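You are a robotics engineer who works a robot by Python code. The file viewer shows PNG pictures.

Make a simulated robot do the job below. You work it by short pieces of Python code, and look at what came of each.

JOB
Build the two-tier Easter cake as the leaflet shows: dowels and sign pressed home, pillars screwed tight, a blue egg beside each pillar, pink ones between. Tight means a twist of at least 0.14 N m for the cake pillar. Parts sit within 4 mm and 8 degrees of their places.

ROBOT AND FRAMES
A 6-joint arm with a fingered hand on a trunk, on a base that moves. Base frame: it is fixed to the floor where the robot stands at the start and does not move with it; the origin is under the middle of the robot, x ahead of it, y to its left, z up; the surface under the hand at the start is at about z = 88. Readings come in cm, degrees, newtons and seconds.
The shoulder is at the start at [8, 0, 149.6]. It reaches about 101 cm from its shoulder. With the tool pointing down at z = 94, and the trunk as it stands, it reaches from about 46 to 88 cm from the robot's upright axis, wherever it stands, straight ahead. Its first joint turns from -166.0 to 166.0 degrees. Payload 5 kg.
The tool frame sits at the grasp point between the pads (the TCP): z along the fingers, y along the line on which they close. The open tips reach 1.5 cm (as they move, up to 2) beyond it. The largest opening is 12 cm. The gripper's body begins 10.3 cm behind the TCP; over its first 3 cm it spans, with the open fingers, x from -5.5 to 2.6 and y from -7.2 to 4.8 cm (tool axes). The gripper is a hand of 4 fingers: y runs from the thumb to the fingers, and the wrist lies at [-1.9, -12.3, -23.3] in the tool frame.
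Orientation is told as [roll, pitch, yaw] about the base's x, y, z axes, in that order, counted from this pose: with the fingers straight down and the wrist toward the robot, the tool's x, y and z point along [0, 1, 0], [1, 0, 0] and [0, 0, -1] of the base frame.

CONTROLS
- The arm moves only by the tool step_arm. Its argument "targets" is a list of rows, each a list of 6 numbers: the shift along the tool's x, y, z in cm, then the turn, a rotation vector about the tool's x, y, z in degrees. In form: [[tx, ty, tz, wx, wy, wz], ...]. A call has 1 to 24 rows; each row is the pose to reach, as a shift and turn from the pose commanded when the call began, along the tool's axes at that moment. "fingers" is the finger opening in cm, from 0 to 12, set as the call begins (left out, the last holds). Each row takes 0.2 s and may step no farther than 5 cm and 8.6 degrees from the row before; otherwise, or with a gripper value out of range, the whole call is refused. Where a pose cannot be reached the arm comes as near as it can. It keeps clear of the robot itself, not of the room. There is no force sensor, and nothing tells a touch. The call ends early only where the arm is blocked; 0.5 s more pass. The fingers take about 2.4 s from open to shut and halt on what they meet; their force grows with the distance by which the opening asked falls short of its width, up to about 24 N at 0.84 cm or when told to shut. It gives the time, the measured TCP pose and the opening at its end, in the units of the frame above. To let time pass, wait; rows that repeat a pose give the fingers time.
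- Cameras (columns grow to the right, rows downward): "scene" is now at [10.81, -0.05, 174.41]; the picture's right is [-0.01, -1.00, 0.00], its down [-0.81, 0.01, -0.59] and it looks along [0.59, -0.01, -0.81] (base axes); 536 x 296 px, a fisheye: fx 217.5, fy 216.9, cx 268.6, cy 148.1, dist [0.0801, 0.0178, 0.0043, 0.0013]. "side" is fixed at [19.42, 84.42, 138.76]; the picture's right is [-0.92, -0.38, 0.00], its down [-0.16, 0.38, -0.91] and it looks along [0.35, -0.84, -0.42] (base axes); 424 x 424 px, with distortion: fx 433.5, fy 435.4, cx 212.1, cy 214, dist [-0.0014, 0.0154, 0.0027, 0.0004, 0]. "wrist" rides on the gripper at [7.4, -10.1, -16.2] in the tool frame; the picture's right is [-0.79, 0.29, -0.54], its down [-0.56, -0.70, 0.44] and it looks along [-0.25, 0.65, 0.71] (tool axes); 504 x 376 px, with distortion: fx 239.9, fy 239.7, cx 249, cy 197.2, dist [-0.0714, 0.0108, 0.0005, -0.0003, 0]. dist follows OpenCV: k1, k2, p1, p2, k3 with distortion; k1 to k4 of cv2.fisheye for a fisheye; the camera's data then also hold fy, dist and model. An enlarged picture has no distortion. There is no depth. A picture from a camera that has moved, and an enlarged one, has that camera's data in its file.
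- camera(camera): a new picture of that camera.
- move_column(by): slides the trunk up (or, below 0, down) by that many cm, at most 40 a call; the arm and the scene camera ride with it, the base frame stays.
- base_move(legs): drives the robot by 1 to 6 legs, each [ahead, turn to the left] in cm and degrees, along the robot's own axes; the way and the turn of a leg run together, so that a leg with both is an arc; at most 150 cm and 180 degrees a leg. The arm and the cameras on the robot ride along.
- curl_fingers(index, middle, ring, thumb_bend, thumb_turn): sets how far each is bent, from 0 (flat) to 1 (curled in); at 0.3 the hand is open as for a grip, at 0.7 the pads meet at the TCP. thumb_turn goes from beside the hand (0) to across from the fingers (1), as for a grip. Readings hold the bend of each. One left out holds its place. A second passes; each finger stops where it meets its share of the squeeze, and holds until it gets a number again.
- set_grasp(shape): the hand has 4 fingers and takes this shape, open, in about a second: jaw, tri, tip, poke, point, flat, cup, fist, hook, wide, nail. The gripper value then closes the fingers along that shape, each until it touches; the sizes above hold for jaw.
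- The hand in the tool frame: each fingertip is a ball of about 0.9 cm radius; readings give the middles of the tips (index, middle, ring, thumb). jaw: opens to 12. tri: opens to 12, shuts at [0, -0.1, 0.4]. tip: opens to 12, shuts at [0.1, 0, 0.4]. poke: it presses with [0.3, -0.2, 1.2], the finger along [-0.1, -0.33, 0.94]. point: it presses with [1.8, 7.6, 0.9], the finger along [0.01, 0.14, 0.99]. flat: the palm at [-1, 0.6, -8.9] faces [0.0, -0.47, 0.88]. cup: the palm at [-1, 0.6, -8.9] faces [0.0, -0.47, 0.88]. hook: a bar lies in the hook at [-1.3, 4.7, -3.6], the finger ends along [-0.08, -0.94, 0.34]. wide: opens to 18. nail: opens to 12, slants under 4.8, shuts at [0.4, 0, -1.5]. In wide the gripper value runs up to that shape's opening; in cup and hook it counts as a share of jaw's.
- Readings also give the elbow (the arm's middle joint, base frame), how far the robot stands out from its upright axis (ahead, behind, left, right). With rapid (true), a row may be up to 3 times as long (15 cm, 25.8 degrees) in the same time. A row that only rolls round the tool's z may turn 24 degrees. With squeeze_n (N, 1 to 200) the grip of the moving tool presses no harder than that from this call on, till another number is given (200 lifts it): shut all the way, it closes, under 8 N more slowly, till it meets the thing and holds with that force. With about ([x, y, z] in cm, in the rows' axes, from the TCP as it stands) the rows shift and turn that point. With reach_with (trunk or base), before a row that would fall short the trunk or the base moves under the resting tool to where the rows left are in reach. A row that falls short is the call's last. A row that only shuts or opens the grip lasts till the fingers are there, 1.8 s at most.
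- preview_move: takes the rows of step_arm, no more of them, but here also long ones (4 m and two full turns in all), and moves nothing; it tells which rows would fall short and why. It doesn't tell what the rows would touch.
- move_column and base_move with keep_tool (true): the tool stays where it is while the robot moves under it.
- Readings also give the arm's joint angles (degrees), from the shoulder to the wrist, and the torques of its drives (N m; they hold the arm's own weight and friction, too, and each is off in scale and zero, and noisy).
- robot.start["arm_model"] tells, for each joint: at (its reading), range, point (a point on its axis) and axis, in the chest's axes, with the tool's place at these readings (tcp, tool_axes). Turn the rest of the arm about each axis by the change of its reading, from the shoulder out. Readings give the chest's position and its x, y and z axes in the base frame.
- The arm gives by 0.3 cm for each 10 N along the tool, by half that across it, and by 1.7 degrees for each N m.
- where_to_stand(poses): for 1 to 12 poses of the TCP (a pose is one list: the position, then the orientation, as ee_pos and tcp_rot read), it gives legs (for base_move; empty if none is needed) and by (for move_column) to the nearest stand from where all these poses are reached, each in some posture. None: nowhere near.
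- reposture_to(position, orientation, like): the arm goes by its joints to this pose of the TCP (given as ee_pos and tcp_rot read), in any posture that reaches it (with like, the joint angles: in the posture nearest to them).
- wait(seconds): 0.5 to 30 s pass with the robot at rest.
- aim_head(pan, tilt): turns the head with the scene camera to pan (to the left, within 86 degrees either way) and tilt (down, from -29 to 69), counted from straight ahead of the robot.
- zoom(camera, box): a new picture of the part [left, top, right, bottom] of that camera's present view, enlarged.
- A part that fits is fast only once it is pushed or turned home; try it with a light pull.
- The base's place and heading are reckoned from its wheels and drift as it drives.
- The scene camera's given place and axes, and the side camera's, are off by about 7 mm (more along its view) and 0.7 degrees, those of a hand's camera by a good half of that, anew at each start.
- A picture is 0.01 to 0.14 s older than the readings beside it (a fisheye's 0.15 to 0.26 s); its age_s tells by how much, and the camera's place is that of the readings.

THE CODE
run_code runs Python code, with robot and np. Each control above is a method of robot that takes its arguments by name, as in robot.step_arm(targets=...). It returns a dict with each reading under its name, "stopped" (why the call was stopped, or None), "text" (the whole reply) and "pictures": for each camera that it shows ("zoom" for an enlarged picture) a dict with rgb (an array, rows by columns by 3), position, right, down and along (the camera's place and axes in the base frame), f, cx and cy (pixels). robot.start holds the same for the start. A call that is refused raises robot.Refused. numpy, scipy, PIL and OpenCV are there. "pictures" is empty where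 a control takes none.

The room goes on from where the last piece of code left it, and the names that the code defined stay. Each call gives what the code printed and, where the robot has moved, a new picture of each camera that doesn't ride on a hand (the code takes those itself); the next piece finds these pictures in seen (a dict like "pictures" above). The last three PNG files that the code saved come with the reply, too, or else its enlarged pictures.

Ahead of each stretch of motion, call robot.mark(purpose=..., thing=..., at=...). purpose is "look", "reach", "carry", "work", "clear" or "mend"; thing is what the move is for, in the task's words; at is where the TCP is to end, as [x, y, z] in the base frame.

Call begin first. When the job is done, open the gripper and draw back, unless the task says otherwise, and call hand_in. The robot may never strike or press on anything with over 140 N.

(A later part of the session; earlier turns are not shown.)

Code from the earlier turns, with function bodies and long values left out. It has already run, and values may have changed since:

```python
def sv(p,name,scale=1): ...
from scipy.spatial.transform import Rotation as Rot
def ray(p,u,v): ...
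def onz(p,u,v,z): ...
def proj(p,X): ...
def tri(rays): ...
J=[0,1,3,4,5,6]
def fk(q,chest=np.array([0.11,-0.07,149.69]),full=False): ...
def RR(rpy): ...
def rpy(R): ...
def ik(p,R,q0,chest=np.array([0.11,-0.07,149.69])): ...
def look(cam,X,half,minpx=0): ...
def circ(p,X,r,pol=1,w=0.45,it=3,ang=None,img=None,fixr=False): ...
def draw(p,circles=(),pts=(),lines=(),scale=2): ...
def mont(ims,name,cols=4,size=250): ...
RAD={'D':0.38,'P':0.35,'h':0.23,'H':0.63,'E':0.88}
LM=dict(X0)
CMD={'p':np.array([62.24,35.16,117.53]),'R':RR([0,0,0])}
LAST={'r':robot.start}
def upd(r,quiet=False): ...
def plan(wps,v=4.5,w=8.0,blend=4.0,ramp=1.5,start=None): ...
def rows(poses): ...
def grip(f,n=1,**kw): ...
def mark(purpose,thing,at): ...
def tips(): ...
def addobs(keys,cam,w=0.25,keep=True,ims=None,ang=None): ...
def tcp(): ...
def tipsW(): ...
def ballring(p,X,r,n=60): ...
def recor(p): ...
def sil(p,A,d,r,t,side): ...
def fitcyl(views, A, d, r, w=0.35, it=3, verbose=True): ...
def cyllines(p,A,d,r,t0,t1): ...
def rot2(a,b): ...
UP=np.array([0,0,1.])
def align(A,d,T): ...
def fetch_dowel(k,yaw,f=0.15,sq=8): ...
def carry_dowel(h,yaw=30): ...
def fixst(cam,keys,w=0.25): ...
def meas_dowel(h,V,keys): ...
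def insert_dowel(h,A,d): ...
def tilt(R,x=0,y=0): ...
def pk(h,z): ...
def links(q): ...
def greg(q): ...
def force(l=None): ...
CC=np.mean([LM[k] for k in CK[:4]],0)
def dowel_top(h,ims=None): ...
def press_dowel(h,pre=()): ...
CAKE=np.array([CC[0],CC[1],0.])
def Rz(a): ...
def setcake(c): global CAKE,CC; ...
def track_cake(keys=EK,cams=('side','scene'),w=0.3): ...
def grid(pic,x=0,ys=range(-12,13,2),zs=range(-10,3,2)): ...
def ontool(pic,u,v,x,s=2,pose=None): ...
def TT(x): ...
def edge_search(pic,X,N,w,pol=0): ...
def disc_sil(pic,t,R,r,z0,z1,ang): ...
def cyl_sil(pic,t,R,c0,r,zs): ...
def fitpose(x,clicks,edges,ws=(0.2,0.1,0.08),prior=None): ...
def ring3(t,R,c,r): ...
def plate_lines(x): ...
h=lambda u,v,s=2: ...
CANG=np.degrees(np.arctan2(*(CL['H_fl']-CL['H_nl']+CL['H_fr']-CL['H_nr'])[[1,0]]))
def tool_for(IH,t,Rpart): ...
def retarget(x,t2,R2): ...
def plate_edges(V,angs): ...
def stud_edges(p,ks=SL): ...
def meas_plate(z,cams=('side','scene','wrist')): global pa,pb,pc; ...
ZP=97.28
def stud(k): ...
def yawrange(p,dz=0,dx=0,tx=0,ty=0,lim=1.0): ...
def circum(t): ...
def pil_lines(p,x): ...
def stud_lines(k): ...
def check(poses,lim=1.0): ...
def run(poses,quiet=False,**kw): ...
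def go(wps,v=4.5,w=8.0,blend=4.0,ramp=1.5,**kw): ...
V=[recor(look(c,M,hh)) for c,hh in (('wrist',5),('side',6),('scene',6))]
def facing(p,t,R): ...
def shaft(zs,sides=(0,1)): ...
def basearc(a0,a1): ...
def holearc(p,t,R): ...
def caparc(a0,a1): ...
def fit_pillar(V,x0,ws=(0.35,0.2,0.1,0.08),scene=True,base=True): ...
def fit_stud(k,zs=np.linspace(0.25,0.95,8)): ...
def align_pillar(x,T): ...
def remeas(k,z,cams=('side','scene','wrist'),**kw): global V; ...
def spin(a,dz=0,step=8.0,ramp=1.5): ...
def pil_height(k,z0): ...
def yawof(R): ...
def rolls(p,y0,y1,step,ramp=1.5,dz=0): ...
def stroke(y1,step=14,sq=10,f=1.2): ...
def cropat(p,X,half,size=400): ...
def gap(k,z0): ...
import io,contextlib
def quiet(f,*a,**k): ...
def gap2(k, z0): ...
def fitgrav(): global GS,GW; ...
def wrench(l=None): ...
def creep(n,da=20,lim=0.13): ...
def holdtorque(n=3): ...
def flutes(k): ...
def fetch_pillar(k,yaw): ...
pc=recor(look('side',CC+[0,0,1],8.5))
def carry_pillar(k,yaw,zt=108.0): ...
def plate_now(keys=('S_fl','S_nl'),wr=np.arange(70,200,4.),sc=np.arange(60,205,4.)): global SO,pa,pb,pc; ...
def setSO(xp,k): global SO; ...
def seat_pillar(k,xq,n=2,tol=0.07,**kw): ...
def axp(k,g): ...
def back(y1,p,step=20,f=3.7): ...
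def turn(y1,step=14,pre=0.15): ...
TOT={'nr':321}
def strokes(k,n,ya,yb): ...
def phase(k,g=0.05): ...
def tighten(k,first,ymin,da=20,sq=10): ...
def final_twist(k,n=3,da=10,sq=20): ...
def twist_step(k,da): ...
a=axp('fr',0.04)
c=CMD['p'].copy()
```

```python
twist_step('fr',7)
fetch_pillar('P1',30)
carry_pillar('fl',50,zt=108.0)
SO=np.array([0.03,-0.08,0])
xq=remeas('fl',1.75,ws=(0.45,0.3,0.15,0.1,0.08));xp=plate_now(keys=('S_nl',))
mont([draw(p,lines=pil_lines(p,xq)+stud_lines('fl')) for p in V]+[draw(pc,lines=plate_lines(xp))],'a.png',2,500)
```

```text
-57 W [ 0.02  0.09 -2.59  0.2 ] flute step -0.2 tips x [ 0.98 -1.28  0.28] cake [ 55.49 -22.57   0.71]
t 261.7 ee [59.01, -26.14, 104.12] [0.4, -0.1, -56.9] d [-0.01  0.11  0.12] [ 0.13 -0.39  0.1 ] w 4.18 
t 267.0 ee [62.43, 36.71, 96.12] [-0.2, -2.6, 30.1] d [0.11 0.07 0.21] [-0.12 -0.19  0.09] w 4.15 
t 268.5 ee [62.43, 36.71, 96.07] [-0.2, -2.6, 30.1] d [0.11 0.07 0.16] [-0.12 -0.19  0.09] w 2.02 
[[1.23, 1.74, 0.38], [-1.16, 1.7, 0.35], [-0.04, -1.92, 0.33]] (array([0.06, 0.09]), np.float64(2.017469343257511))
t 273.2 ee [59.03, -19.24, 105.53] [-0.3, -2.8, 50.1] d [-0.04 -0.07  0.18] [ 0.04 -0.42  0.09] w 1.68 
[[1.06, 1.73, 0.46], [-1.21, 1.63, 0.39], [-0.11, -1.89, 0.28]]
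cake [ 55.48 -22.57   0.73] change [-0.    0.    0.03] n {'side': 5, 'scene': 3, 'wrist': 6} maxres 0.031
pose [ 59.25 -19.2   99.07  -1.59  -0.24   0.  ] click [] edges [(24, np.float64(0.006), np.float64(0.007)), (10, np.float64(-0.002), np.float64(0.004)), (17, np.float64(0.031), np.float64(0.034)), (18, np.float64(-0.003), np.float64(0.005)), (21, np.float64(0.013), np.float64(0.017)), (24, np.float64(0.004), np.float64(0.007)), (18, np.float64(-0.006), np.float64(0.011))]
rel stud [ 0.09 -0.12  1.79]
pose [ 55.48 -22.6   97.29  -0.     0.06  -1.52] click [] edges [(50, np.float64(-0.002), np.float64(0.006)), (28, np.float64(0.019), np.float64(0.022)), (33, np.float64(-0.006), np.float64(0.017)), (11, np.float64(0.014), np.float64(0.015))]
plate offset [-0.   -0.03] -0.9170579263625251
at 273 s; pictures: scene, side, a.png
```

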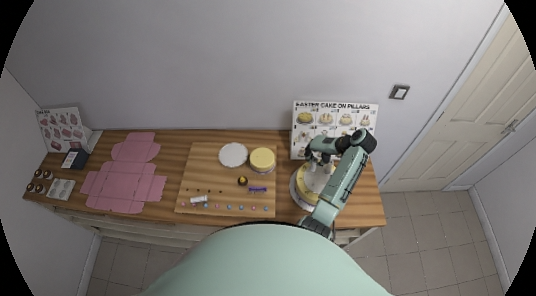

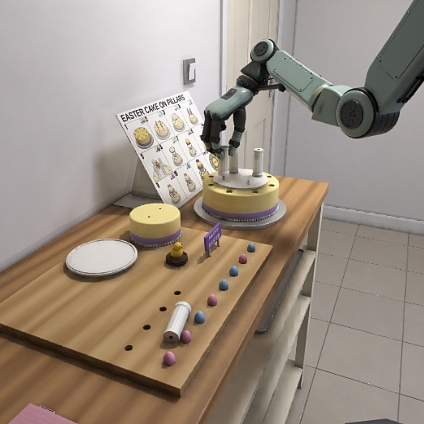

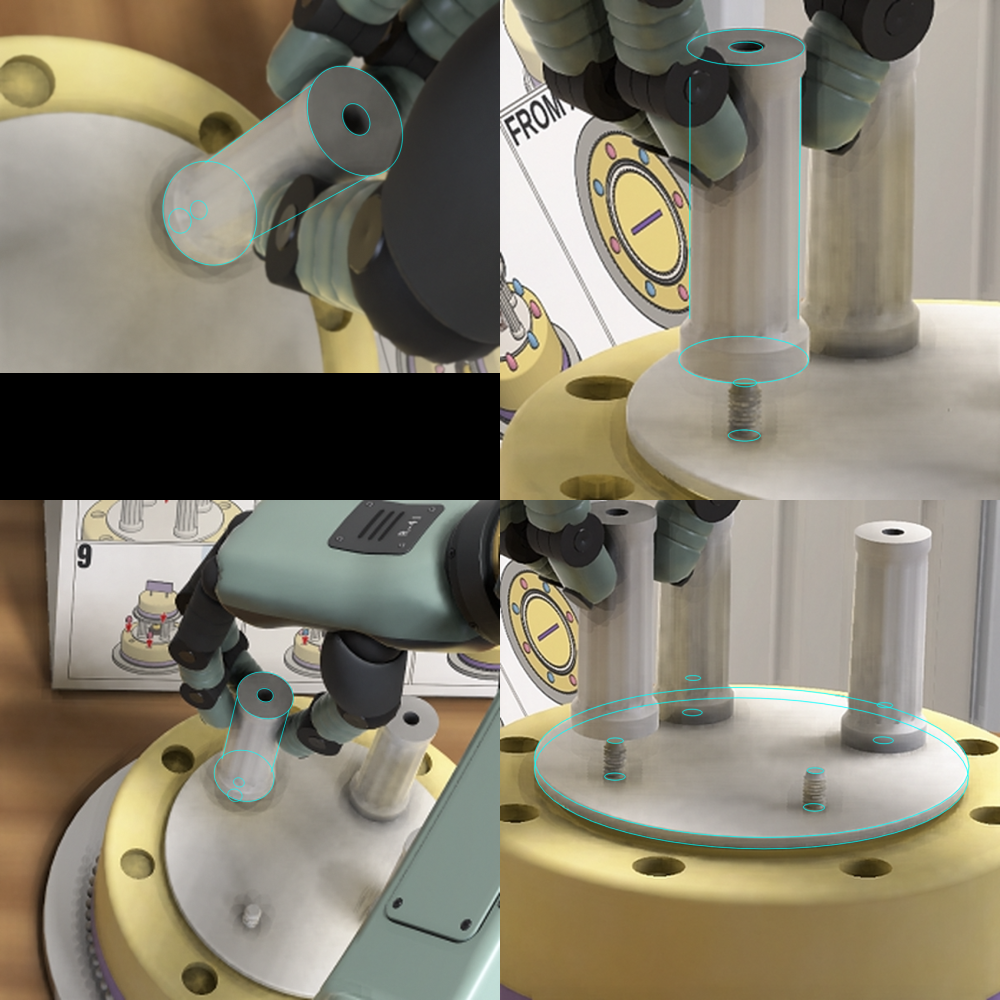

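```python
setSO(xp,'fl');xq,ok=seat_pillar('fl',xq);print(ok,yawrange(stud('fl')+[0,0,7.2],6))
mont([draw(p,lines=pil_lines(p,xq)+stud_lines('fl')) for p in V[:2]],'b.png',2,400)
if ok and xq[2]-ZP<0.56:
    run(check(spin(-155,-0.04,step=8.3)));print(wrench()[0]);TOT['fl']=155
    back(76,axp('fl',0.38));g=quiet(gap2,'fl',0.38);track_cake()
```

```text
SO [ 0.05 -0.09  0.  ]
t 273.9 ee [58.9, -19.17, 105.16] [1.2, -3.7, 50.0] d [-0.13  0.07  0.12] [ 0.1  -0.1   0.06] w 1.71 
cake [ 55.48 -22.57   0.67] change [-0.    0.   -0.06] n {'side': 4, 'scene': 3, 'wrist': 5} maxres 0.026
pose [ 59.18 -19.04  98.82  -0.05  -0.45   0.  ] click [] edges [(23, np.float64(0.01), np.float64(0.019)), (10, np.float64(-0.012), np.float64(0.012)), (15, np.float64(-0.005), np.float64(0.046)), (18, np.float64(-0.022), np.float64(0.022)), (20, np.float64(0.006), np.float64(0.011)), (24, np.float64(0.006), np.float64(0.016)), (18, np.float64(0.023), np.float64(0.023))]
rel stud [0.01 0.06 1.54]
t 274.5 ee [59.07, -19.09, 104.51] [1.2, -3.8, 50.0] d [ 0.05  0.21 -0.04] [ 0.18 -0.16  0.06] w 1.71 
[-0.51 -0.3  -0.16]
t 275.4 ee [59.15, -19.17, 104.02] [1.0, -3.8, 50.0] d [0.13 0.13 0.27] [ 0.05 -0.32  0.05] w 1.67 
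[0.44 0.37 4.42]
cake [ 55.48 -22.57   0.71] change [ 0.   -0.    0.04] n {'side': 5, 'scene': 3, 'wrist': 5} maxres 0.028
pose [ 59.15 -19.06  97.71   0.01   0.16  -0.  ] click [] edges [(24, np.float64(0.006), np.float64(0.006)), (10, np.float64(-0.017), np.float64(0.017)), (19, np.float64(-0.008), np.float64(0.028)), (18, np.float64(0.003), np.float64(0.006)), (20, np.float64(-0.021), np.float64(0.024)), (24, np.float64(0.007), np.float64(0.011)), (16, np.float64(0.017), np.float64(0.017))]
rel stud [-0.03  0.04  0.43]
True [-110, 80]
t 279.9 ee [58.98, -18.76, 103.94] [1.6, -3.3, -104.9] d [-0.07  0.17  0.23] [ 0.15 -0.44  0.19] w 1.64 
[-0.9   1.1   5.67  0.05]
fl gap 0.359
cake [ 55.48 -22.57   0.73] change [0.   0.   0.02] n {'side': 5, 'scene': 3} maxres 0.029
at 284 s; pictures: scene, side, b.png, a.png
```

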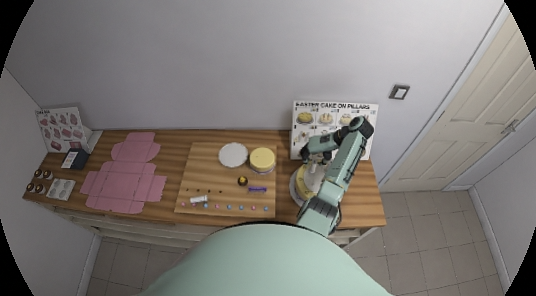

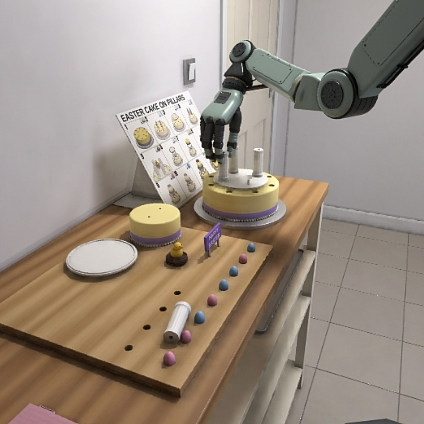

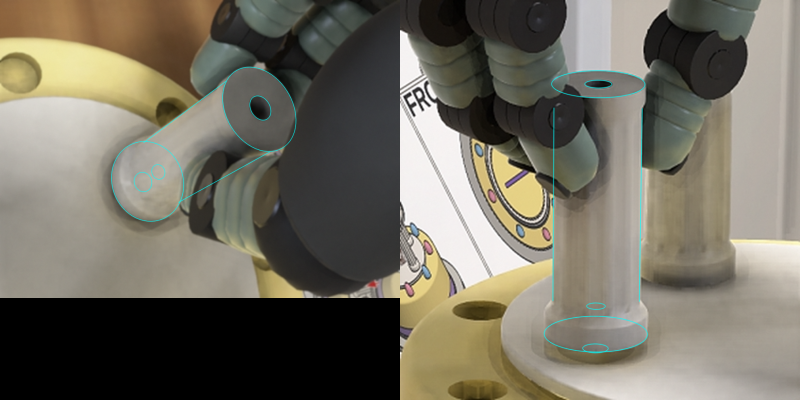

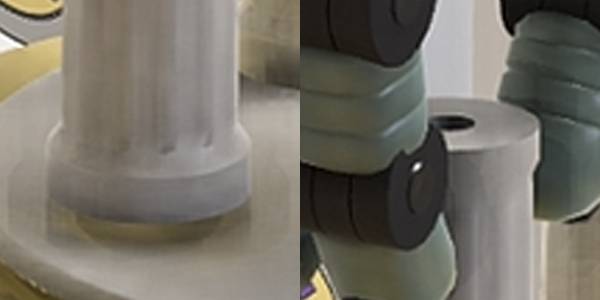

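```python
strokes('fl',4,76,-106)
assert TOT['fl']==155+4*182
grip(1.2,squeeze_n=10,quiet=True);turn(-106);TOT['fl']+=182;print(TOT)
def final_twist(k,n=7,da=10,sq=20,first=18):
    grip(0.8,squeeze_n=sq,quiet=True);print('base',wrench()[0])
    ph,im=phase(k);ims=[im];a0=CAKE[2];hi=0
    for i in range(n):
        y=yawof(CMD['R']);c=CMD['p']-[0,0,0.2 if i==0 else 0];d_=first if i==0 else da
        run(check([(c,RR([0,0,y-min(d_/2,8)])),(c,RR([0,0,y-d_]))]),quiet=True);w_=wrench()[0]
        ph2,im=phase(k);ims.append(im);dp=(ph2-ph+8)%30-8;ph=ph2
        with contextlib.redirect_stdout(io.StringIO()): track_cake(cams=('side',))
        print(round(y-d_),'W',w_,'flute step',round(dp,1),'tips x',tips()[[0,1,3],0],'cake',CAKE)
        hi+=w_[3]>0.19
        if w_[3]>0.31 or (hi>=2 and dp<5) or abs(CAKE[2]-a0)>1: break
    mont(ims,'a.png',8,125)
back(0,axp('fl',0.05));final_twist('fl')
```

```text
turned to -106 W [-0.37  2.99  0.55 -0.01] d [-0.01  0.16  0.17] tips x [ 1.09 -1.24 -0.06]
fl gap 0.303
cake [ 55.48 -22.57   0.71] change [-0.   -0.   -0.02] n {'side': 5, 'scene': 3} maxres 0.029
total 337 expected 0.313
turned to -106 W [-0.46  3.92  0.97 -0.  ] d [ 0.01  0.19 -0.02] tips x [ 1.26 -1.11 -0.04]
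fl gap 0.237
cake [ 55.49 -22.57   0.76] change [ 0.01 -0.    0.04] n {'side': 6, 'scene': 3} maxres 0.052
total 519 expected 0.25
turned to -106 W [-0.71  3.29  1.16  0.01] d [-0.05  0.13  0.07] tips x [ 1.11 -1.21  0.03]
fl gap 0.174
cake [ 55.49 -22.57   0.72] change [-0.01  0.   -0.03] n {'side': 5, 'scene': 4} maxres 0.029
total 701 expected 0.187
turned to -106 W [-0.66  2.66 -0.14 -0.01] d [-0.    0.22  0.13] tips x [ 1.07 -1.08 -0.18]
fl gap 0.098
cake [ 55.49 -22.57   0.75] change [ 0.   -0.    0.02] n {'side': 5, 'scene': 4} maxres 0.031
total 883 expected 0.123
turned to -106 W [-0.83  3.12  1.18 -0.02] d [0.06 0.22 0.07] tips x [ 1.05 -1.18 -0.11]
{'nr': 1131, 'fl': 1065}
base [-1.18  0.11 -0.79 -0.04]
-18 W [-1.78  2.08  4.09  0.03] flute step 11.8 tips x [ 1.25 -1.15 -0.17] cake [ 55.49 -22.57   0.7 ]
-28 W [-0.13  1.74  2.42  0.15] flute step 7.5 tips x [ 1.25 -1.15 -0.17] cake [ 55.49 -22.58   0.69]
-38 W [-1.89  2.63  2.42  0.24] flute step 10.1 tips x [ 1.25 -1.18 -0.17] cake [ 55.49 -22.58   0.69]
-48 W [-0.85  2.93  2.86  0.14] flute step 5.2 tips x [ 1.25 -1.18 -0.17] cake [ 55.49 -22.58   0.68]
-58 W [-1.76  3.01  0.42  0.33] flute step -0.1 tips x [ 1.25 -1.18 -0.33] cake [ 55.49 -22.58   0.68]
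at 335 s; pictures: scene, side, a.png
```

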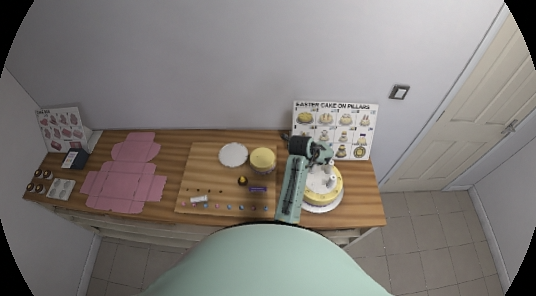

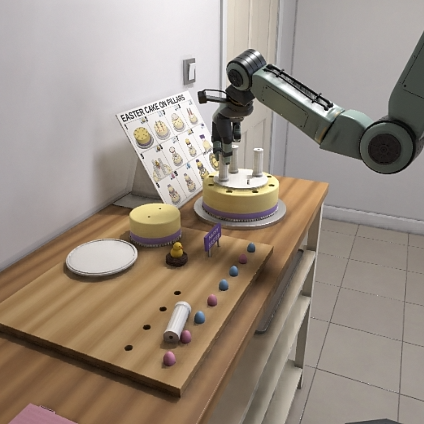

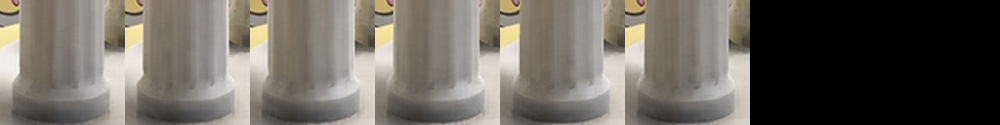

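```python
mark('clear','pillar',CMD['p']+[0,0,4]);grip(4.0,quiet=True)
RAD['T']=0.7
ZT=89.62
for i,k in enumerate(['D1','D2','D3','D4']): LM['T%d'%(i+1)]=np.r_[LM[k][:2],ZT]
ims=[];addobs(['T1','T2','T3','T4'],'side',keep=False,ims=ims);addobs(['T1','T2','T3','T4'],'scene',keep=False,ims=ims)
fixst('scene',['T1','T2','T3','T4','h1','h2'])
pb=recor(look('scene',[47,32,91],7));pc=recor(look('side',[47,32,91],7))
sv(draw(pb,scale=1.8),'a.png');sv(draw(pc),'b.png')
```

```text
T1 side d [-0.05  0.02] 0.687 0.02 
T2 side d [-0.04  0.03] 0.697 0.014 
T3 side d [-0.05  0.08] 0.657 0.009 BAD
T4 side d [-0.05  0.09] 0.652 0.01 BAD
T1 scene d [-0.03 -0.04] 0.655 0.012 BAD
T2 scene d [-0.06 -0.03] 0.661 0.01 
T3 scene d [-0.04 -0.02] 0.67 0.01 
T4 scene d [-0.05 -0.02] 0.666 0.009 
scene station ['h1'] [-0.   -0.01  0.    0.01 -0.01  0.  ] maxres 0.0
at 336 s; pictures: scene, side, a.png, b.png
```

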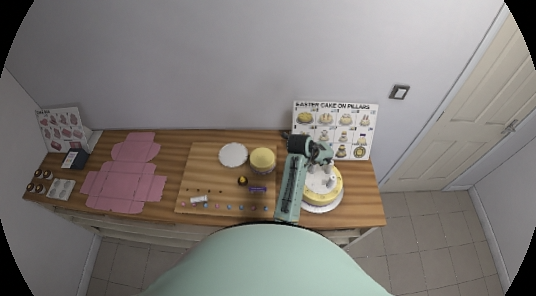

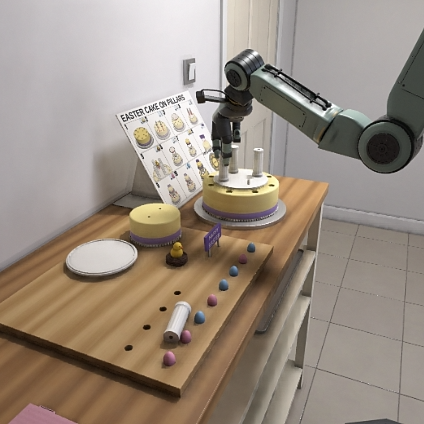

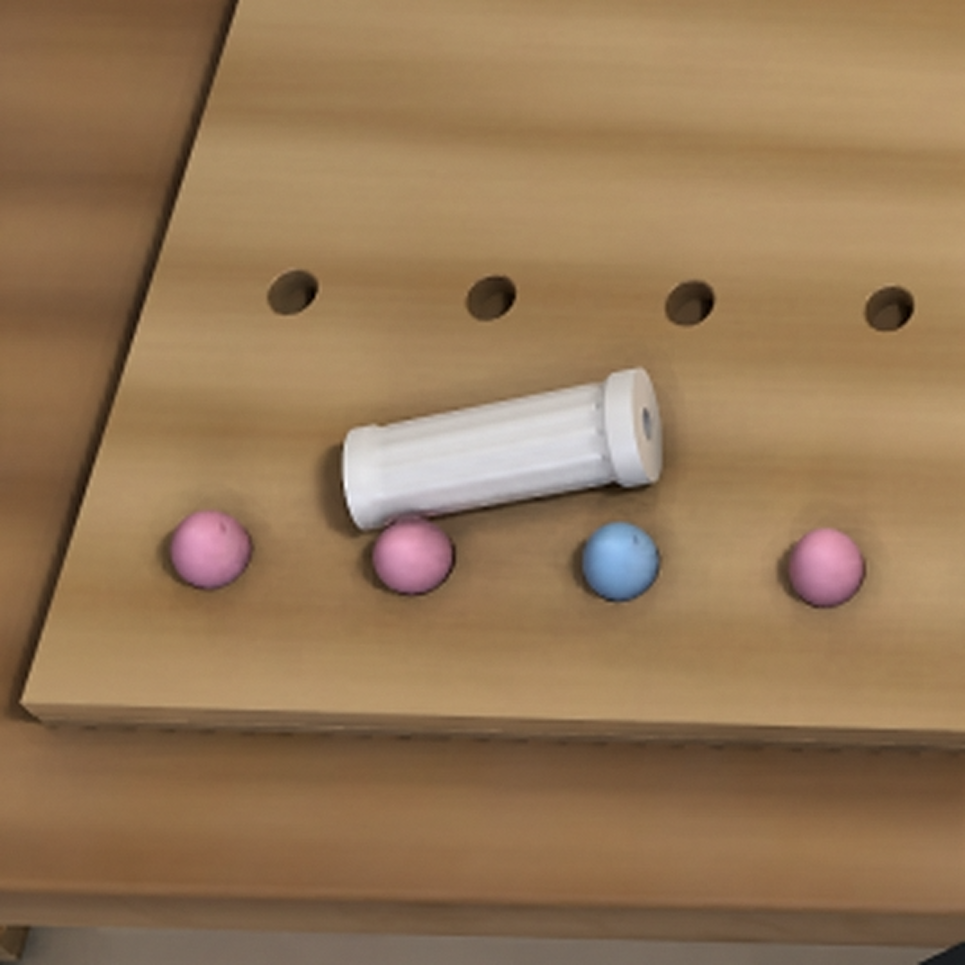

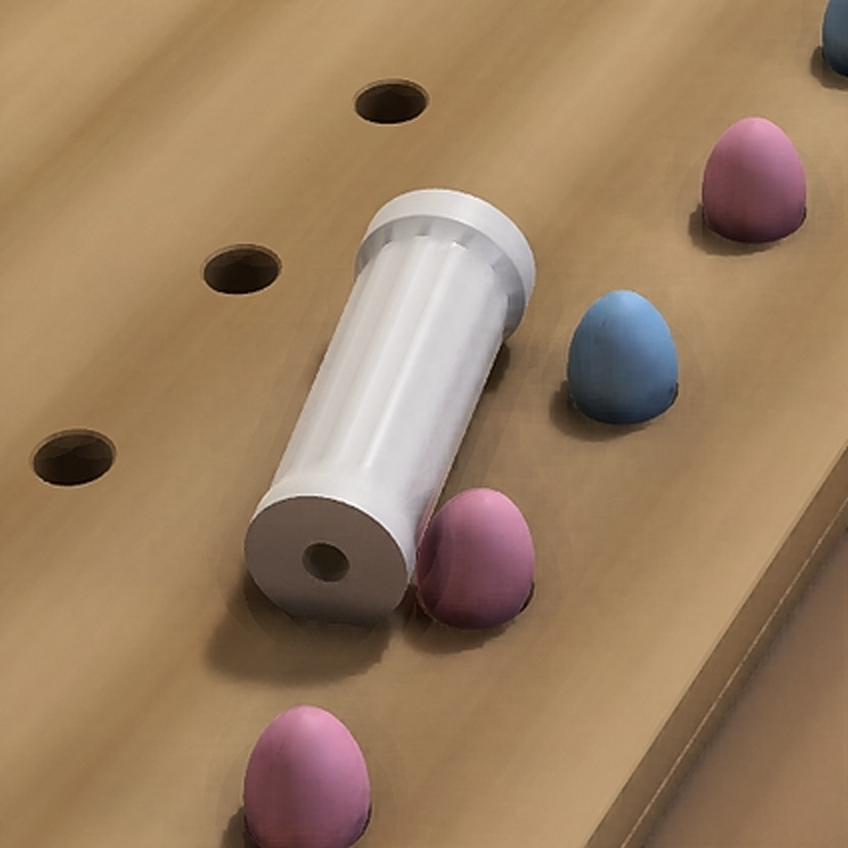

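```python
RAD['T']=0.665
top=onz(pc,*h(326,561),ZT+1.22);bot=onz(pb,*h(649,424,1.8),ZT+1.3);print(top,bot,np.linalg.norm(top-bot))
dd=(top-bot)/np.linalg.norm(top-bot);x0=np.r_[bot,np.degrees(Rot.from_matrix(rot2(UP,dd)).as_rotvec())]
xl=fitpose(x0,[(pc,np.array([0,0,7.5]),h(326,561)),(pb,np.zeros(3),h(649,424,1.8))],[(pb,shaft(np.linspace(1.5,5.5,10))),(pc,shaft(np.linspace(1.5,5,10)))],ws=(0.15,0.1),prior=(x0,np.array([1,1,1,20,20,20])))
tl,Rl=TT(xl);DL=Rl[:,2];print('foot',tl,'axis',DL,'top',tl+7.5*DL)
EG={}
for n,(a,b) in {'p1':((211,549),(307,782)),'p2':((413,555),(476,560)),'b1':((620,561),(622,357)),'p3':((826,567),(753,180))}.items():
    X,e=tri([ray(pb,*h(*a,1.8)),ray(pc,*h(*b))]);EG[n]=X;print(n,X,np.round(e,2))
ch=np.array(LAST['r']['chest position'])
def gripR(al):
    x=DL.copy();y=np.cross(-UP,x);y/=np.linalg.norm(y);z=np.cross(x,y)
    return tilt(np.stack([x,y,z],1),0,-al)
for al in (25,35,45):
    Rg=gripR(al);g=tl+4*DL;q,e=ik(g,Rg,np.array([-40,5,0,100,-20,-70,30.]),ch);print(al,'pick',Rg[:,2],q[J].round(0),round(e,2))
    dt=Rg.T@DL
    for az in range(-180,180,30):
        # place: pillar axis up, tool z heading az
        Rq=rot2(Rg@dt,UP)@Rg;hz=np.degrees(np.arctan2(Rq[1,2],Rq[0,2]));Rq=Rz(az-hz)@Rq
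        best=None
        for q0 in ([20,10,0,100,0,-80,0],[0,10,0,100,-60,-80,90],[40,10,0,100,60,-80,-90],[0,10,0,100,-90,-60,150],[20,0,0,100,0,-30,90],[20,0,0,100,0,30,90]):
            q2,e=ik(stud('nl')+[0,0,5.7],Rq,np.array(q0,float),ch)
            if e<0.05: best=q2;break
        if best is not None: print('   az',az,best[J].round(0),'wrist',(stud('nl')+[0,0,5.7]+Rq@[-1.9,-12.3,-23.3]).round(0),'elbow',fk(best,ch,True)[2][3].round(0))
```

```text
[47.1  35.38 90.84] [48.61 28.02 90.92] 7.5060251364722435
pose [ 48.54  27.97  91.12 -90.81 -17.33   0.08] click [ 0.   -0.   -0.01 -0.01] edges [(20, np.float64(-0.029), np.float64(0.029)), (20, np.float64(-0.035), np.float64(0.035))]
foot [48.54 27.97 91.12] axis [-0.19  0.98 -0.04] top [47.12 35.33 90.8 ]
p1 [45.49 39.11 90.17] [0.02 0.02]
p2 [45.3  33.78 90.19] [0. 0.]
b1 [45.17 28.34 90.22] [0.03 0.03]
p3 [45.03 22.95 90.24] [0.04 0.04]
25 pick [ 0.09 -0.45 -0.89] [-56.  12.  77. -44. -80.  40.] 0.0
   az -60 [  -8.    9.   80.  -69. -106.  172.] wrist [ 52.   6. 111.] elbow [ 18.   1. 116.]
   az -30 [ -5.  -9. 100. -70. -76. 159.] wrist [ 39.   3. 111.] elbow [  5.  -0. 115.]
   az 0 [ 17. -21. 109. -50. -29. 129.] wrist [ 30.  -7. 111.] elbow [ -2.   3. 116.]
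   az 30 [ 46. -15. 105.  59. -40.   9.] wrist [ 27. -19. 111.] elbow [  3.   5. 115.]
   az 60 [ 55.   1.  89.  70. -76. -10.] wrist [ 30. -32. 111.] elbow [ 11.  -4. 115.]
   az 90 [ 52.  21.  62.  69. -99. -26.] wrist [ 40. -41. 111.] elbow [ 19. -15. 119.]
35 pick [ 0.11 -0.6  -0.79] [-59.  17.  68. -51. -84.  40.] 0.0
   az -60 [  -6.    9.   85.  -63. -109.  162.] wrist [ 52.   5. 115.] elbow [ 18.   1. 116.]
   az -30 [ -3.  -8. 104. -61. -81. 145.] wrist [ 41.   2. 115.] elbow [  6.  -0. 115.]
   az 0 [ 15. -19. 114. -38. -41. 110.] wrist [ 32.  -7. 115.] elbow [ -1.   2. 116.]
   az 30 [ 42. -15. 111.  39. -44.  22.] wrist [ 28. -18. 115.] elbow [  3.   5. 115.]
   az 60 [ 53.  -0.  96.  60. -75.  -7.] wrist [ 31. -30. 115.] elbow [ 10.  -3. 115.]
   az 90 [ 51.  18.  73.  63. -98. -26.] wrist [ 40. -39. 115.] elbow [ 18. -13. 118.]
   az 120 [  44.   39.   38.   54. -111.  -51.] wrist [ 51. -43. 115.] elbow [ 28. -20. 126.]
45 pick [ 0.14 -0.72 -0.68] [-61.  23.  55. -57. -87.  42.] 0.0
   az -60 [  -3.   11.   89.  -57. -112.  152.] wrist [ 54.   3. 118.] elbow [ 20.   1. 116.]
   az -30 [ -1.  -5. 107. -54. -87. 132.] wrist [ 43.   1. 118.] elbow [  9.  -0. 115.]
   az 0 [ 14. -16. 117. -33. -55.  99.] wrist [ 34.  -7. 118.] elbow [  1.   2. 115.]
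   az 30 [ 38. -14. 115.  22. -50.  32.] wrist [ 30. -17. 118.] elbow [  3.   4. 115.]
   az 60 [ 49.  -1. 103.  49. -75.  -5.] wrist [ 32. -28. 118.] elbow [ 10.  -2. 115.]
   az 90 [ 49.  15.  83.  56. -97. -26.] wrist [ 40. -37. 118.] elbow [ 17. -11. 117.]
   az 120 [  44.   32.   57.   52. -111.  -48.] wrist [ 50. -41. 118.] elbow [ 26. -17. 123.]
at 336 s; pictures: none, as the robot has not moved
```

```python
Rg=gripR(45);G=tl+3.6*DL;print(G)
c=CMD['p'].copy();go([(np.r_[c[:2],109],None,2.5)],ramp=1)
mark('mend','fallen pillar',G);upd(robot.set_grasp(shape='tip'));print(tips())
g=G-Rg@np.array([0.05,0,0.4])
go([(np.r_[g[:2]*0.8+c[:2]*0.2,107],Rot.from_rotvec(Rot.from_matrix(Rg@CMD['R'].T).as_rotvec()*0.85).as_matrix()@CMD['R'],4.2),(g+[0,0,9],Rg,3),(g+[0,0,3.5],Rg,1.5)],blend=3,fingers=3.7)
print(tips());tw=tipsW();print(tw[[0,3]]-G)
pc=recor(look('side',G+[0,0,2],7));pa=recor(look('wrist',G,5))
mont([draw(p,lines=[ballring(p,t,0.9) for t in tw[[0,3]]]+[[tl,tl+7.5*DL]],pts=[G]) for p in (pc,pa)],'a.png',2,530)
```

```text
[47.86 31.5  90.97]
t 337.6 ee [59.18, -18.92, 108.97] [0.3, -0.2, -58.0] d [ 0.    0.17 -0.03] [-0.01 -0.36  0.  ] w 4.17 
t 338.5 ee [59.18, -18.93, 108.97] [0.2, -0.2, -58.0] d [ 0.    0.16 -0.03] [-0.06 -0.28  0.  ] w 11.77 
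[[-0.01  6.7   0.38]
 [-1.16 -0.41 -5.36]
 [-3.36 -0.96 -6.49]
 [-0.01 -6.94  0.34]]
t 342.7 ee [47.93, 31.92, 94.77] [-47.6, -0.3, 10.6] d [ 0.12  0.16 -0.  ] [-0.09 -0.32 -0.26] w 3.61 
[[ 0.07  2.73  0.48]
 [-1.1  -0.45 -5.6 ]
 [-3.36 -0.96 -6.49]
 [ 0.01 -2.94  0.23]]
[[ 2.81  0.62  3.44]
 [-2.79 -0.28  3.63]]
at 343 s; pictures: scene, side, a.png
```

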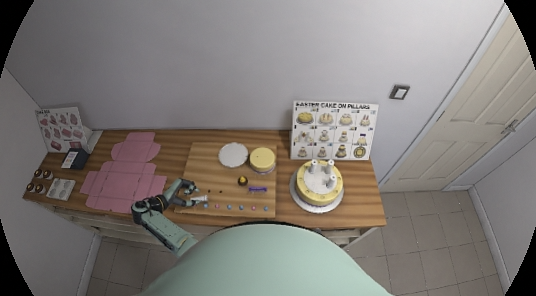

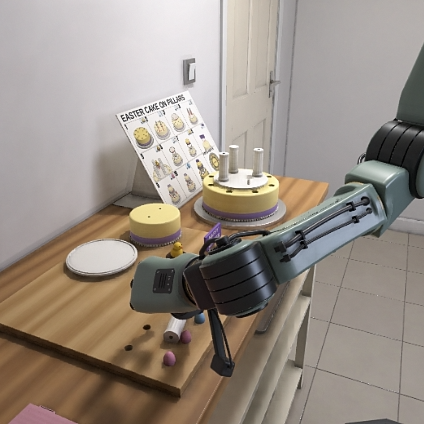

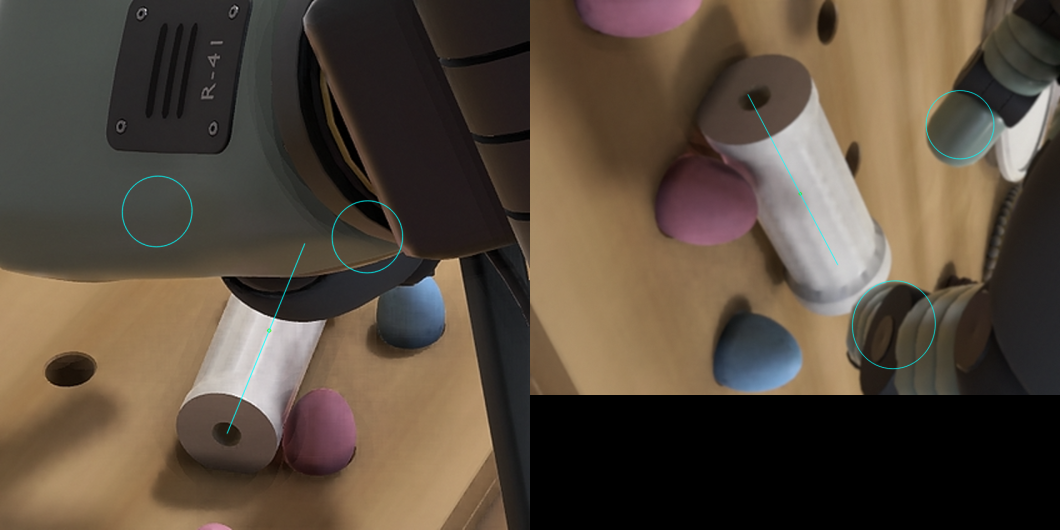

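```python
def thumb_pts(ty):
    a=np.radians(np.interp(-ty,[1,1.9,2.5,3.2,6.9],[40,33,28,21,-20]));T=np.array([0,ty,0.3]);d=np.array([0,np.sin(a),np.cos(a)]);IP=T-2.4*d+[0.15,0,0]
    o=[(T+0.15*d+(IP-T)*s,0.97) for s in np.linspace(0,1,6)]
    for xx in (-1.15,0,1.15):
        o+=[(IP+[xx,1.05*np.cos(t),1.05*np.sin(t)],0.12) for t in np.linspace(0,2*np.pi,16,endpoint=False)]
    M=np.array([0.3,-4.3,-5.6]);o+=[(IP+(M-IP)*s,1.15) for s in np.linspace(0.2,1,5)]
    return np.array([x[0] for x in o]),np.array([x[1] for x in o])
def egg_clear(Pw,r,E):
    o=[]
    for dz,re in ((-0.1,0.93),(0.35,0.8),(0.7,0.58)): o.append((np.linalg.norm(Pw-(E+[0,0,dz]),axis=1)-r-re).min())
    return min(o)
for al in (45,35,28):
    for s in (3.6,3.2,2.9):
        Rg=gripR(al);g=tl+s*DL-Rg@np.array([0.05,0,0.36]);o=[]
        for ty in (-2.8,-2.0):
            Pt,r=thumb_pts(ty);Pw=g+Pt@Rg.T;o+=[round(egg_clear(Pw,r,EG[k]),2) for k in ('p2','b1')]
        print(al,s,o)
```

```text
45 3.6 [np.float64(0.27), np.float64(0.79), np.float64(-0.02), np.float64(1.06)]
45 3.2 [np.float64(0.45), np.float64(0.43), np.float64(0.25), np.float64(0.73)]
45 2.9 [np.float64(0.63), np.float64(0.15), np.float64(0.46), np.float64(0.5)]
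35 3.6 [np.float64(0.54), np.float64(0.79), np.float64(0.28), np.float64(1.06)]
35 3.2 [np.float64(0.78), np.float64(0.43), np.float64(0.6), np.float64(0.73)]
35 2.9 [np.float64(0.98), np.float64(0.15), np.float64(0.83), np.float64(0.5)]
28 3.6 [np.float64(0.76), np.float64(0.79), np.float64(0.51), np.float64(1.06)]
28 3.2 [np.float64(1.0), np.float64(0.43), np.float64(0.81), np.float64(0.73)]
28 2.9 [np.float64(1.21), np.float64(0.15), np.float64(1.05), np.float64(0.5)]
at 343 s; pictures: none, as the robot has not moved
```

```python
Rg=gripR(35);G=tl+3.35*DL;g=G-Rg@np.array([0.03,-0.05,0.38])-[0.05,0.1,0]
go([(g+[0,0,2.2],Rg,1.0),(g,Rg,0.7)],w=5,blend=0.6,ramp=1);print(force()[0])
grip(1.5,squeeze_n=8);print(tips()[[0,3]],tipsW()[[0,3]]-G,force()[0])
tw=tipsW();pb=recor(look('scene',G+[0,0,1],7));pa=recor(look('wrist',G,5))
mont([draw(p,lines=[ballring(p,t,0.9) for t in tw[[0,3]]]+[[tl,tl+7.5*DL]],pts=[G]) for p in (pb,pa)],'a.png',2,530)
```

```text
t 344.2 ee [47.99, 31.46, 91.44] [-37.6, -0.2, 10.8] d [0.12 0.09 0.14] [-0.11 -0.22 -0.06] w 3.61 
[-0.09  0.21  0.32]
t 345.5 ee [47.98, 31.42, 91.43] [-37.6, -0.2, 10.8] d [0.11 0.05 0.13] [-0.11 -0.22 -0.06] w 2.4 
[[ 0.12  2.03  0.55]
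 [-0.01 -2.11  0.29]] [[ 2.12  0.31 -0.05]
 [-1.96 -0.41  0.22]] [ 0.2   0.26 -0.74]
at 346 s; pictures: scene, side, a.png
```

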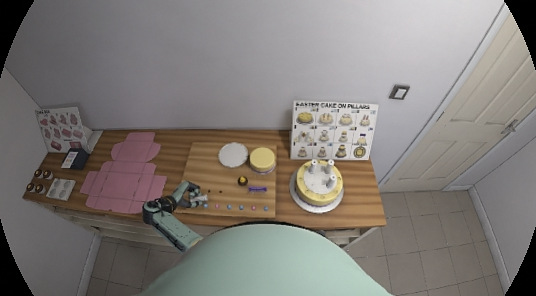

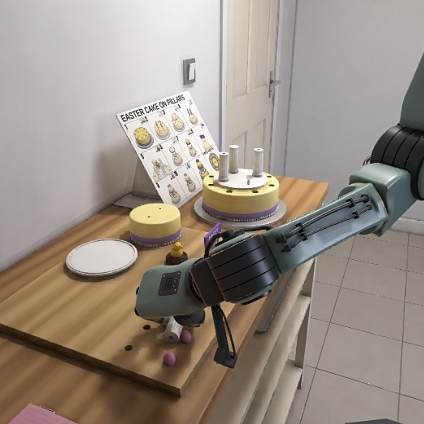

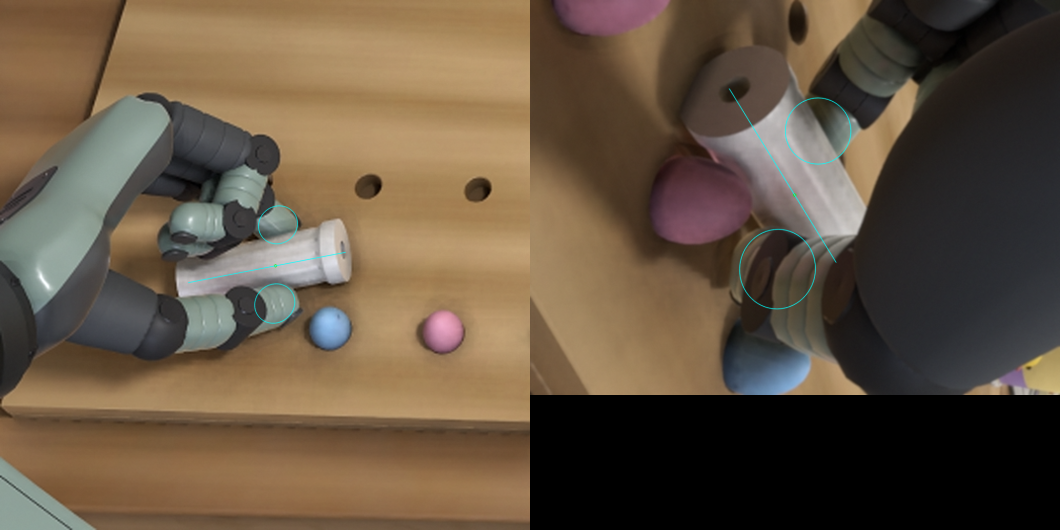

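```python
p,R=tcp();ft=R.T@(tl-p);dt=R.T@DL;print(ft,dt)
Rq=rot2(CMD['R']@dt,UP)@CMD['R'];Rq=Rz(-15-np.degrees(np.arctan2(Rq[1,2],Rq[0,2])))@Rq
SO=np.array([0.05,0.02,0]);tgt=stud('nl')+SO+[0,0,1.9]-Rq@ft;print(tgt,rpy(Rq))
mark('carry','pillar',tgt-[0,0,1.5]);c=CMD['p'].copy()
ps=plan([(c+[0.35,0,1.5],None,0.8),(c+[0.5,0,8],None,2.5),(tgt+[-0.5,9,2.5],Rq,3.5),(tgt+[0,0,2.2],Rq,2.5),(tgt,Rq,1.0)],blend=2.5,w=7)
for p_,R_ in ps[::3]: print(p_,(p_+R_@ft)[2].round(1),(p_+R_@[7.4,-10.1,-16.2]).round(0),(p_+R_@[-1.9,-12.3,-23.3]).round(0))
run(check(ps));print(tips()[[0,3]],force()[0])
track_cake(cams=('side','scene','wrist'));M=stud('nl')+[0,0,5]
V=[recor(look(c,M,hh)) for c,hh in (('wrist',5.5),('side',6),('scene',6))]
xq=np.r_[stud('nl')+SO+[0,0,1.9],0,0,0]
sv(draw(V[0],lines=pil_lines(V[0],xq)+stud_lines('nl')),'a.png');sv(draw(V[1],lines=pil_lines(V[1],xq)+stud_lines('nl')),'b.png');sv(draw(V[2],lines=pil_lines(V[2],xq)+stud_lines('nl'),scale=1.3),'c.png')
```

```text
[-2.58 -0.1   2.38] [ 0.82 -0.   -0.58]
[ 51.51 -18.89 102.66] [  54.85    0.07 -105.05]
[47.93 31.37 91.55] 91.2 [ 35.  45. 100.] [ 33.  41. 111.]
[48.31 31.37 96.75] 96.4 [ 35.  45. 105.] [ 34.  41. 116.]
[ 48.7   26.11 100.04] 99.2 [ 37.  41. 109.] [ 33.  36. 119.]
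[ 49.11  19.81 100.94] 99.4 [ 39.  35. 110.] [ 32.  30. 118.]
[ 49.51  13.51 101.83] 99.6 [ 41.  29. 112.] [ 31.  25. 117.]
[ 49.91   7.22 102.73] 99.9 [ 43.  22. 114.] [ 31.  20. 117.]
[ 50.31   0.92 103.62] 100.4 [ 44.  15. 117.] [ 32.  15. 116.]
[ 50.72  -5.38 104.51] 101.0 [ 45.   8. 119.] [ 33.  11. 117.]
[ 51.17 -12.82 105.06] 101.6 [ 45.  -1. 120.] [ 35.   4. 117.]
[ 51.51 -18.89 103.9 ] 100.4 [ 45.  -7. 119.] [ 35.  -2. 116.]
t 350.9 ee [50.9, -10.19, 105.02] [54.5, -0.9, -104.1] d [-0.12 -0.   -0.04] [ 0.   -0.33 -0.07] w 2.31 
t 352.6 ee [51.45, -18.68, 102.81] [55.2, 0.1, -105.3] d [-0.06  0.21  0.15] [-0.06 -0.34 -0.25] w 2.11 
[[ 0.14  1.96  0.55]
 [ 0.04 -1.97  0.32]] [-2.39  1.71  0.72]
cake [ 55.5  -22.58   0.7 ] change [ 0.01 -0.    0.02] n {'side': 6, 'scene': 6, 'wrist': 3} maxres 0.226
at 353 s; pictures: scene, side, a.png, b.png, c.png
```

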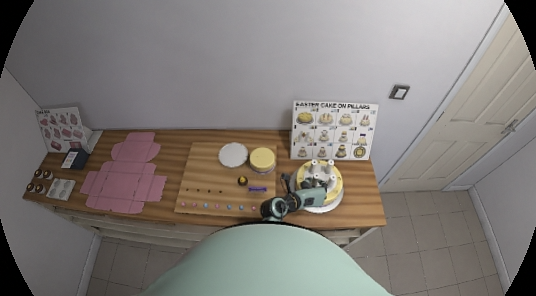

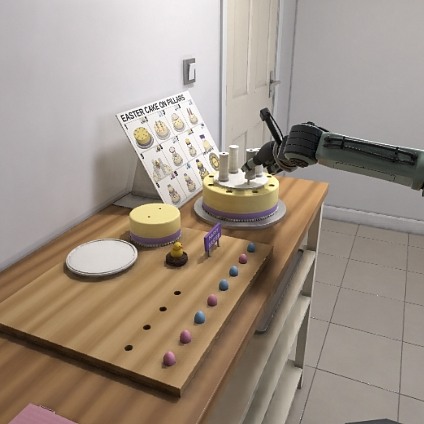

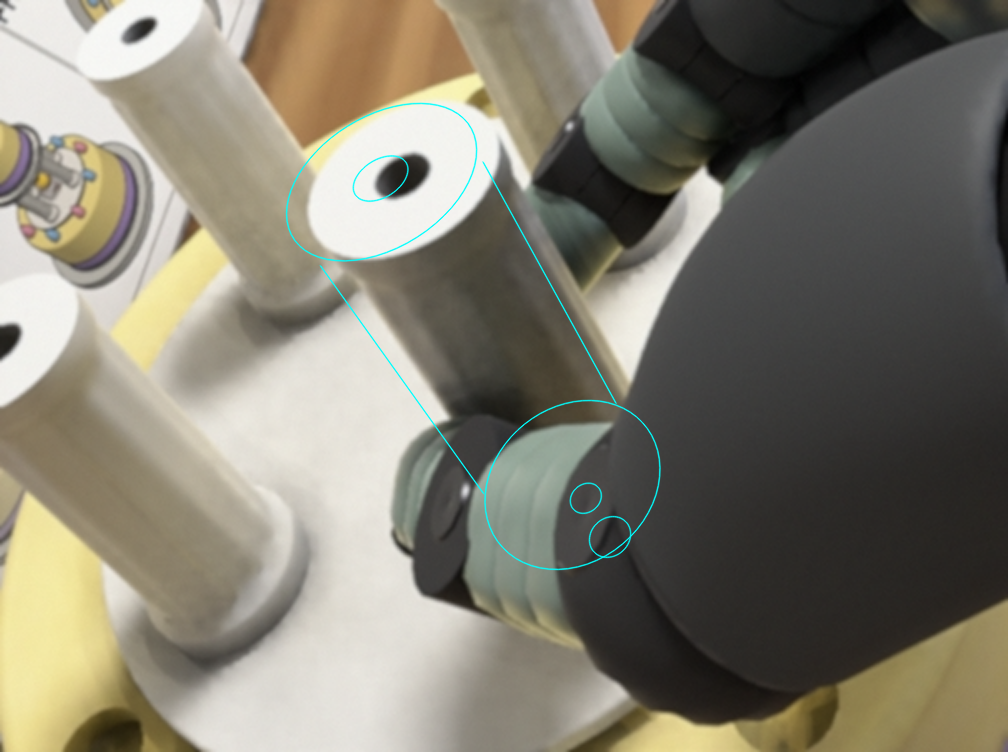

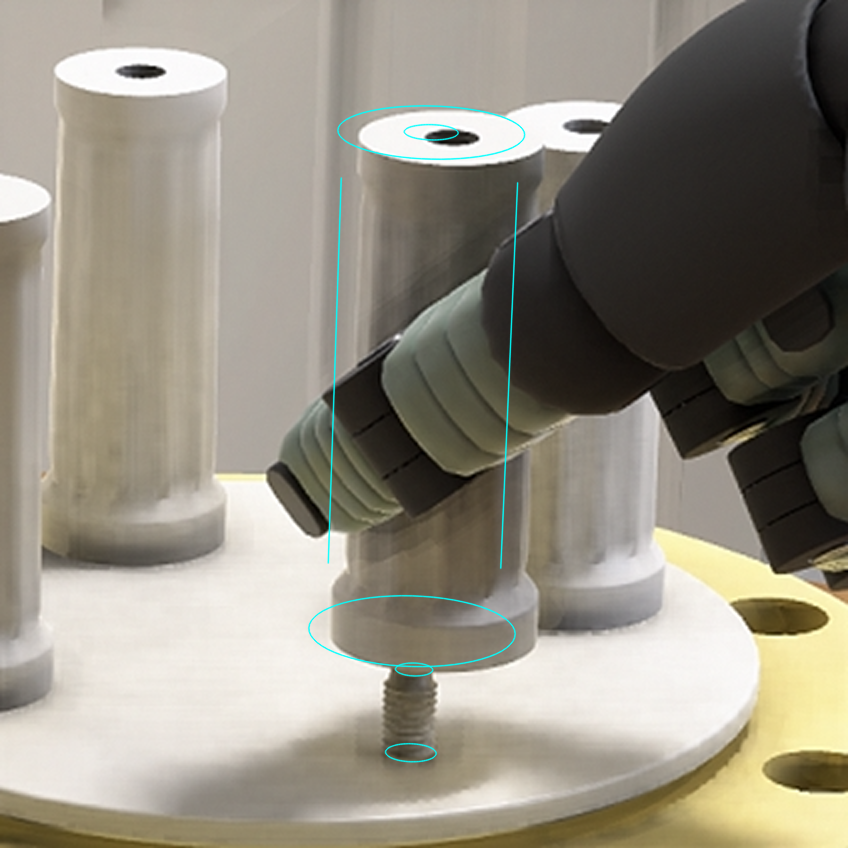

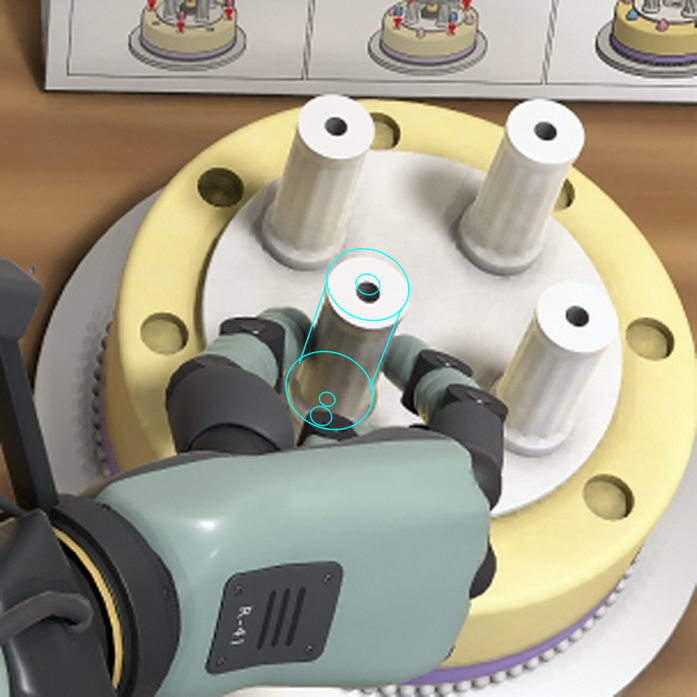

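```python
def pillar_tops(keys,cams=('side','scene')):
    out={}
    for k in keys:
        G=stud(k)+[0,0,7.53];rs=[]
        for cam in cams:
            p=recor(look(cam,G,2,{'scene':40,'side':32,'wrist':30}[cam]));X,r,e=circ(p,G,0.38,w=0.22)
            if e<0.015 and abs(r-0.38)<0.03: rs.append(ray(p,*proj(p,X)))
            else: print(k,cam,'bad',r,e)
        if len(rs)>1: X,e=tri(rs)
        elif rs: o,dv=rs[0];X=o+dv*(G[2]-o[2])/dv[2];e=[]
        else: continue
        out[k]=X;LM['P'+k]=X;print(k,X,(X-stud(k)).round(3),np.round(e,3))
    return out
track_cake();T3=pillar_tops(['fr','nr','fl'])
S_nl=(T3['nr']+T3['fl']-T3['fr']);SO=(S_nl-stud('nl'))*[1,1,0];print('SO',SO);fit_stud('nl')
def fit_side_held(z,ws=(0.35,0.2,0.1,0.08)):
    global V
    fixst('wrist',['Pfr','Pnr','Pfl','E_fl','E_l','E_f']);M=stud('nl')+[0,0,z+3.5]
    V=[recor(look(c,M,hh)) for c,hh in (('wrist',5.5),('side',5.5),('scene',5))]
    ed=[(V[0],holearc),(V[0],shaft(np.linspace(4.6,6.3,8))),(V[1],holearc),(V[1],basearc(-80,80)),(V[1],shaft(np.linspace(1.1,1.6,4))),(V[2],holearc),(V[2],shaft(np.linspace(3.8,6,8)))]
    return ed
ed=fit_side_held(1.9);x0=np.r_[stud('nl')+[-0.3,0,1.85],0,0,0]
xq=fitpose(x0,[],ed,ws=(0.2,0.15,0.1,0.08),prior=(x0,np.array([1,1,1,10,10,0.01])));print(xq[:3]-stud('nl')-SO)
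mont([draw(p,lines=pil_lines(p,xq)+stud_lines('nl')) for p in V],'a.png',3,345)
```

```text
cake [ 55.49 -22.58   0.71] change [-0.    0.    0.01] n {'side': 5, 'scene': 6} maxres 0.257
fr [ 59.02 -26.28 104.85] [-0.04 -0.05  7.57] [0.02 0.02]
nr side bad 0.32490224775654974 0.022408974276222682
nr [ 51.83 -26.11 104.81] [-0.02  0.04  7.53] []
fl [ 59.2  -19.05 104.86] [ 0.06 -0.05  7.58] [0.02 0.02]
SO [0.08 0.04 0.  ]
nl stud offset [ 0.06  0.02 -0.  ] radius 0.359
wrist station ['Pfr', 'Pnr', 'Pfl', 'E_fl', 'E_l'] [-0.01 -0.03 -0.06  0.03 -0.04 -0.06] maxres 0.024
pose [ 51.63 -18.87  99.14   0.19   0.55  -0.  ] click [] edges [(24, np.float64(0.013), np.float64(0.013)), (16, np.float64(-0.035), np.float64(0.035)), (24, np.float64(0.001), np.float64(0.007)), (21, np.float64(-0.004), np.float64(0.006)), (7, np.float64(-0.012), np.float64(0.012)), (24, np.float64(-0.0), np.float64(0.01)), (16, np.float64(-0.002), np.float64(0.008))]
[-0.38  0.02  1.86]
at 353 s; pictures: a.png
```

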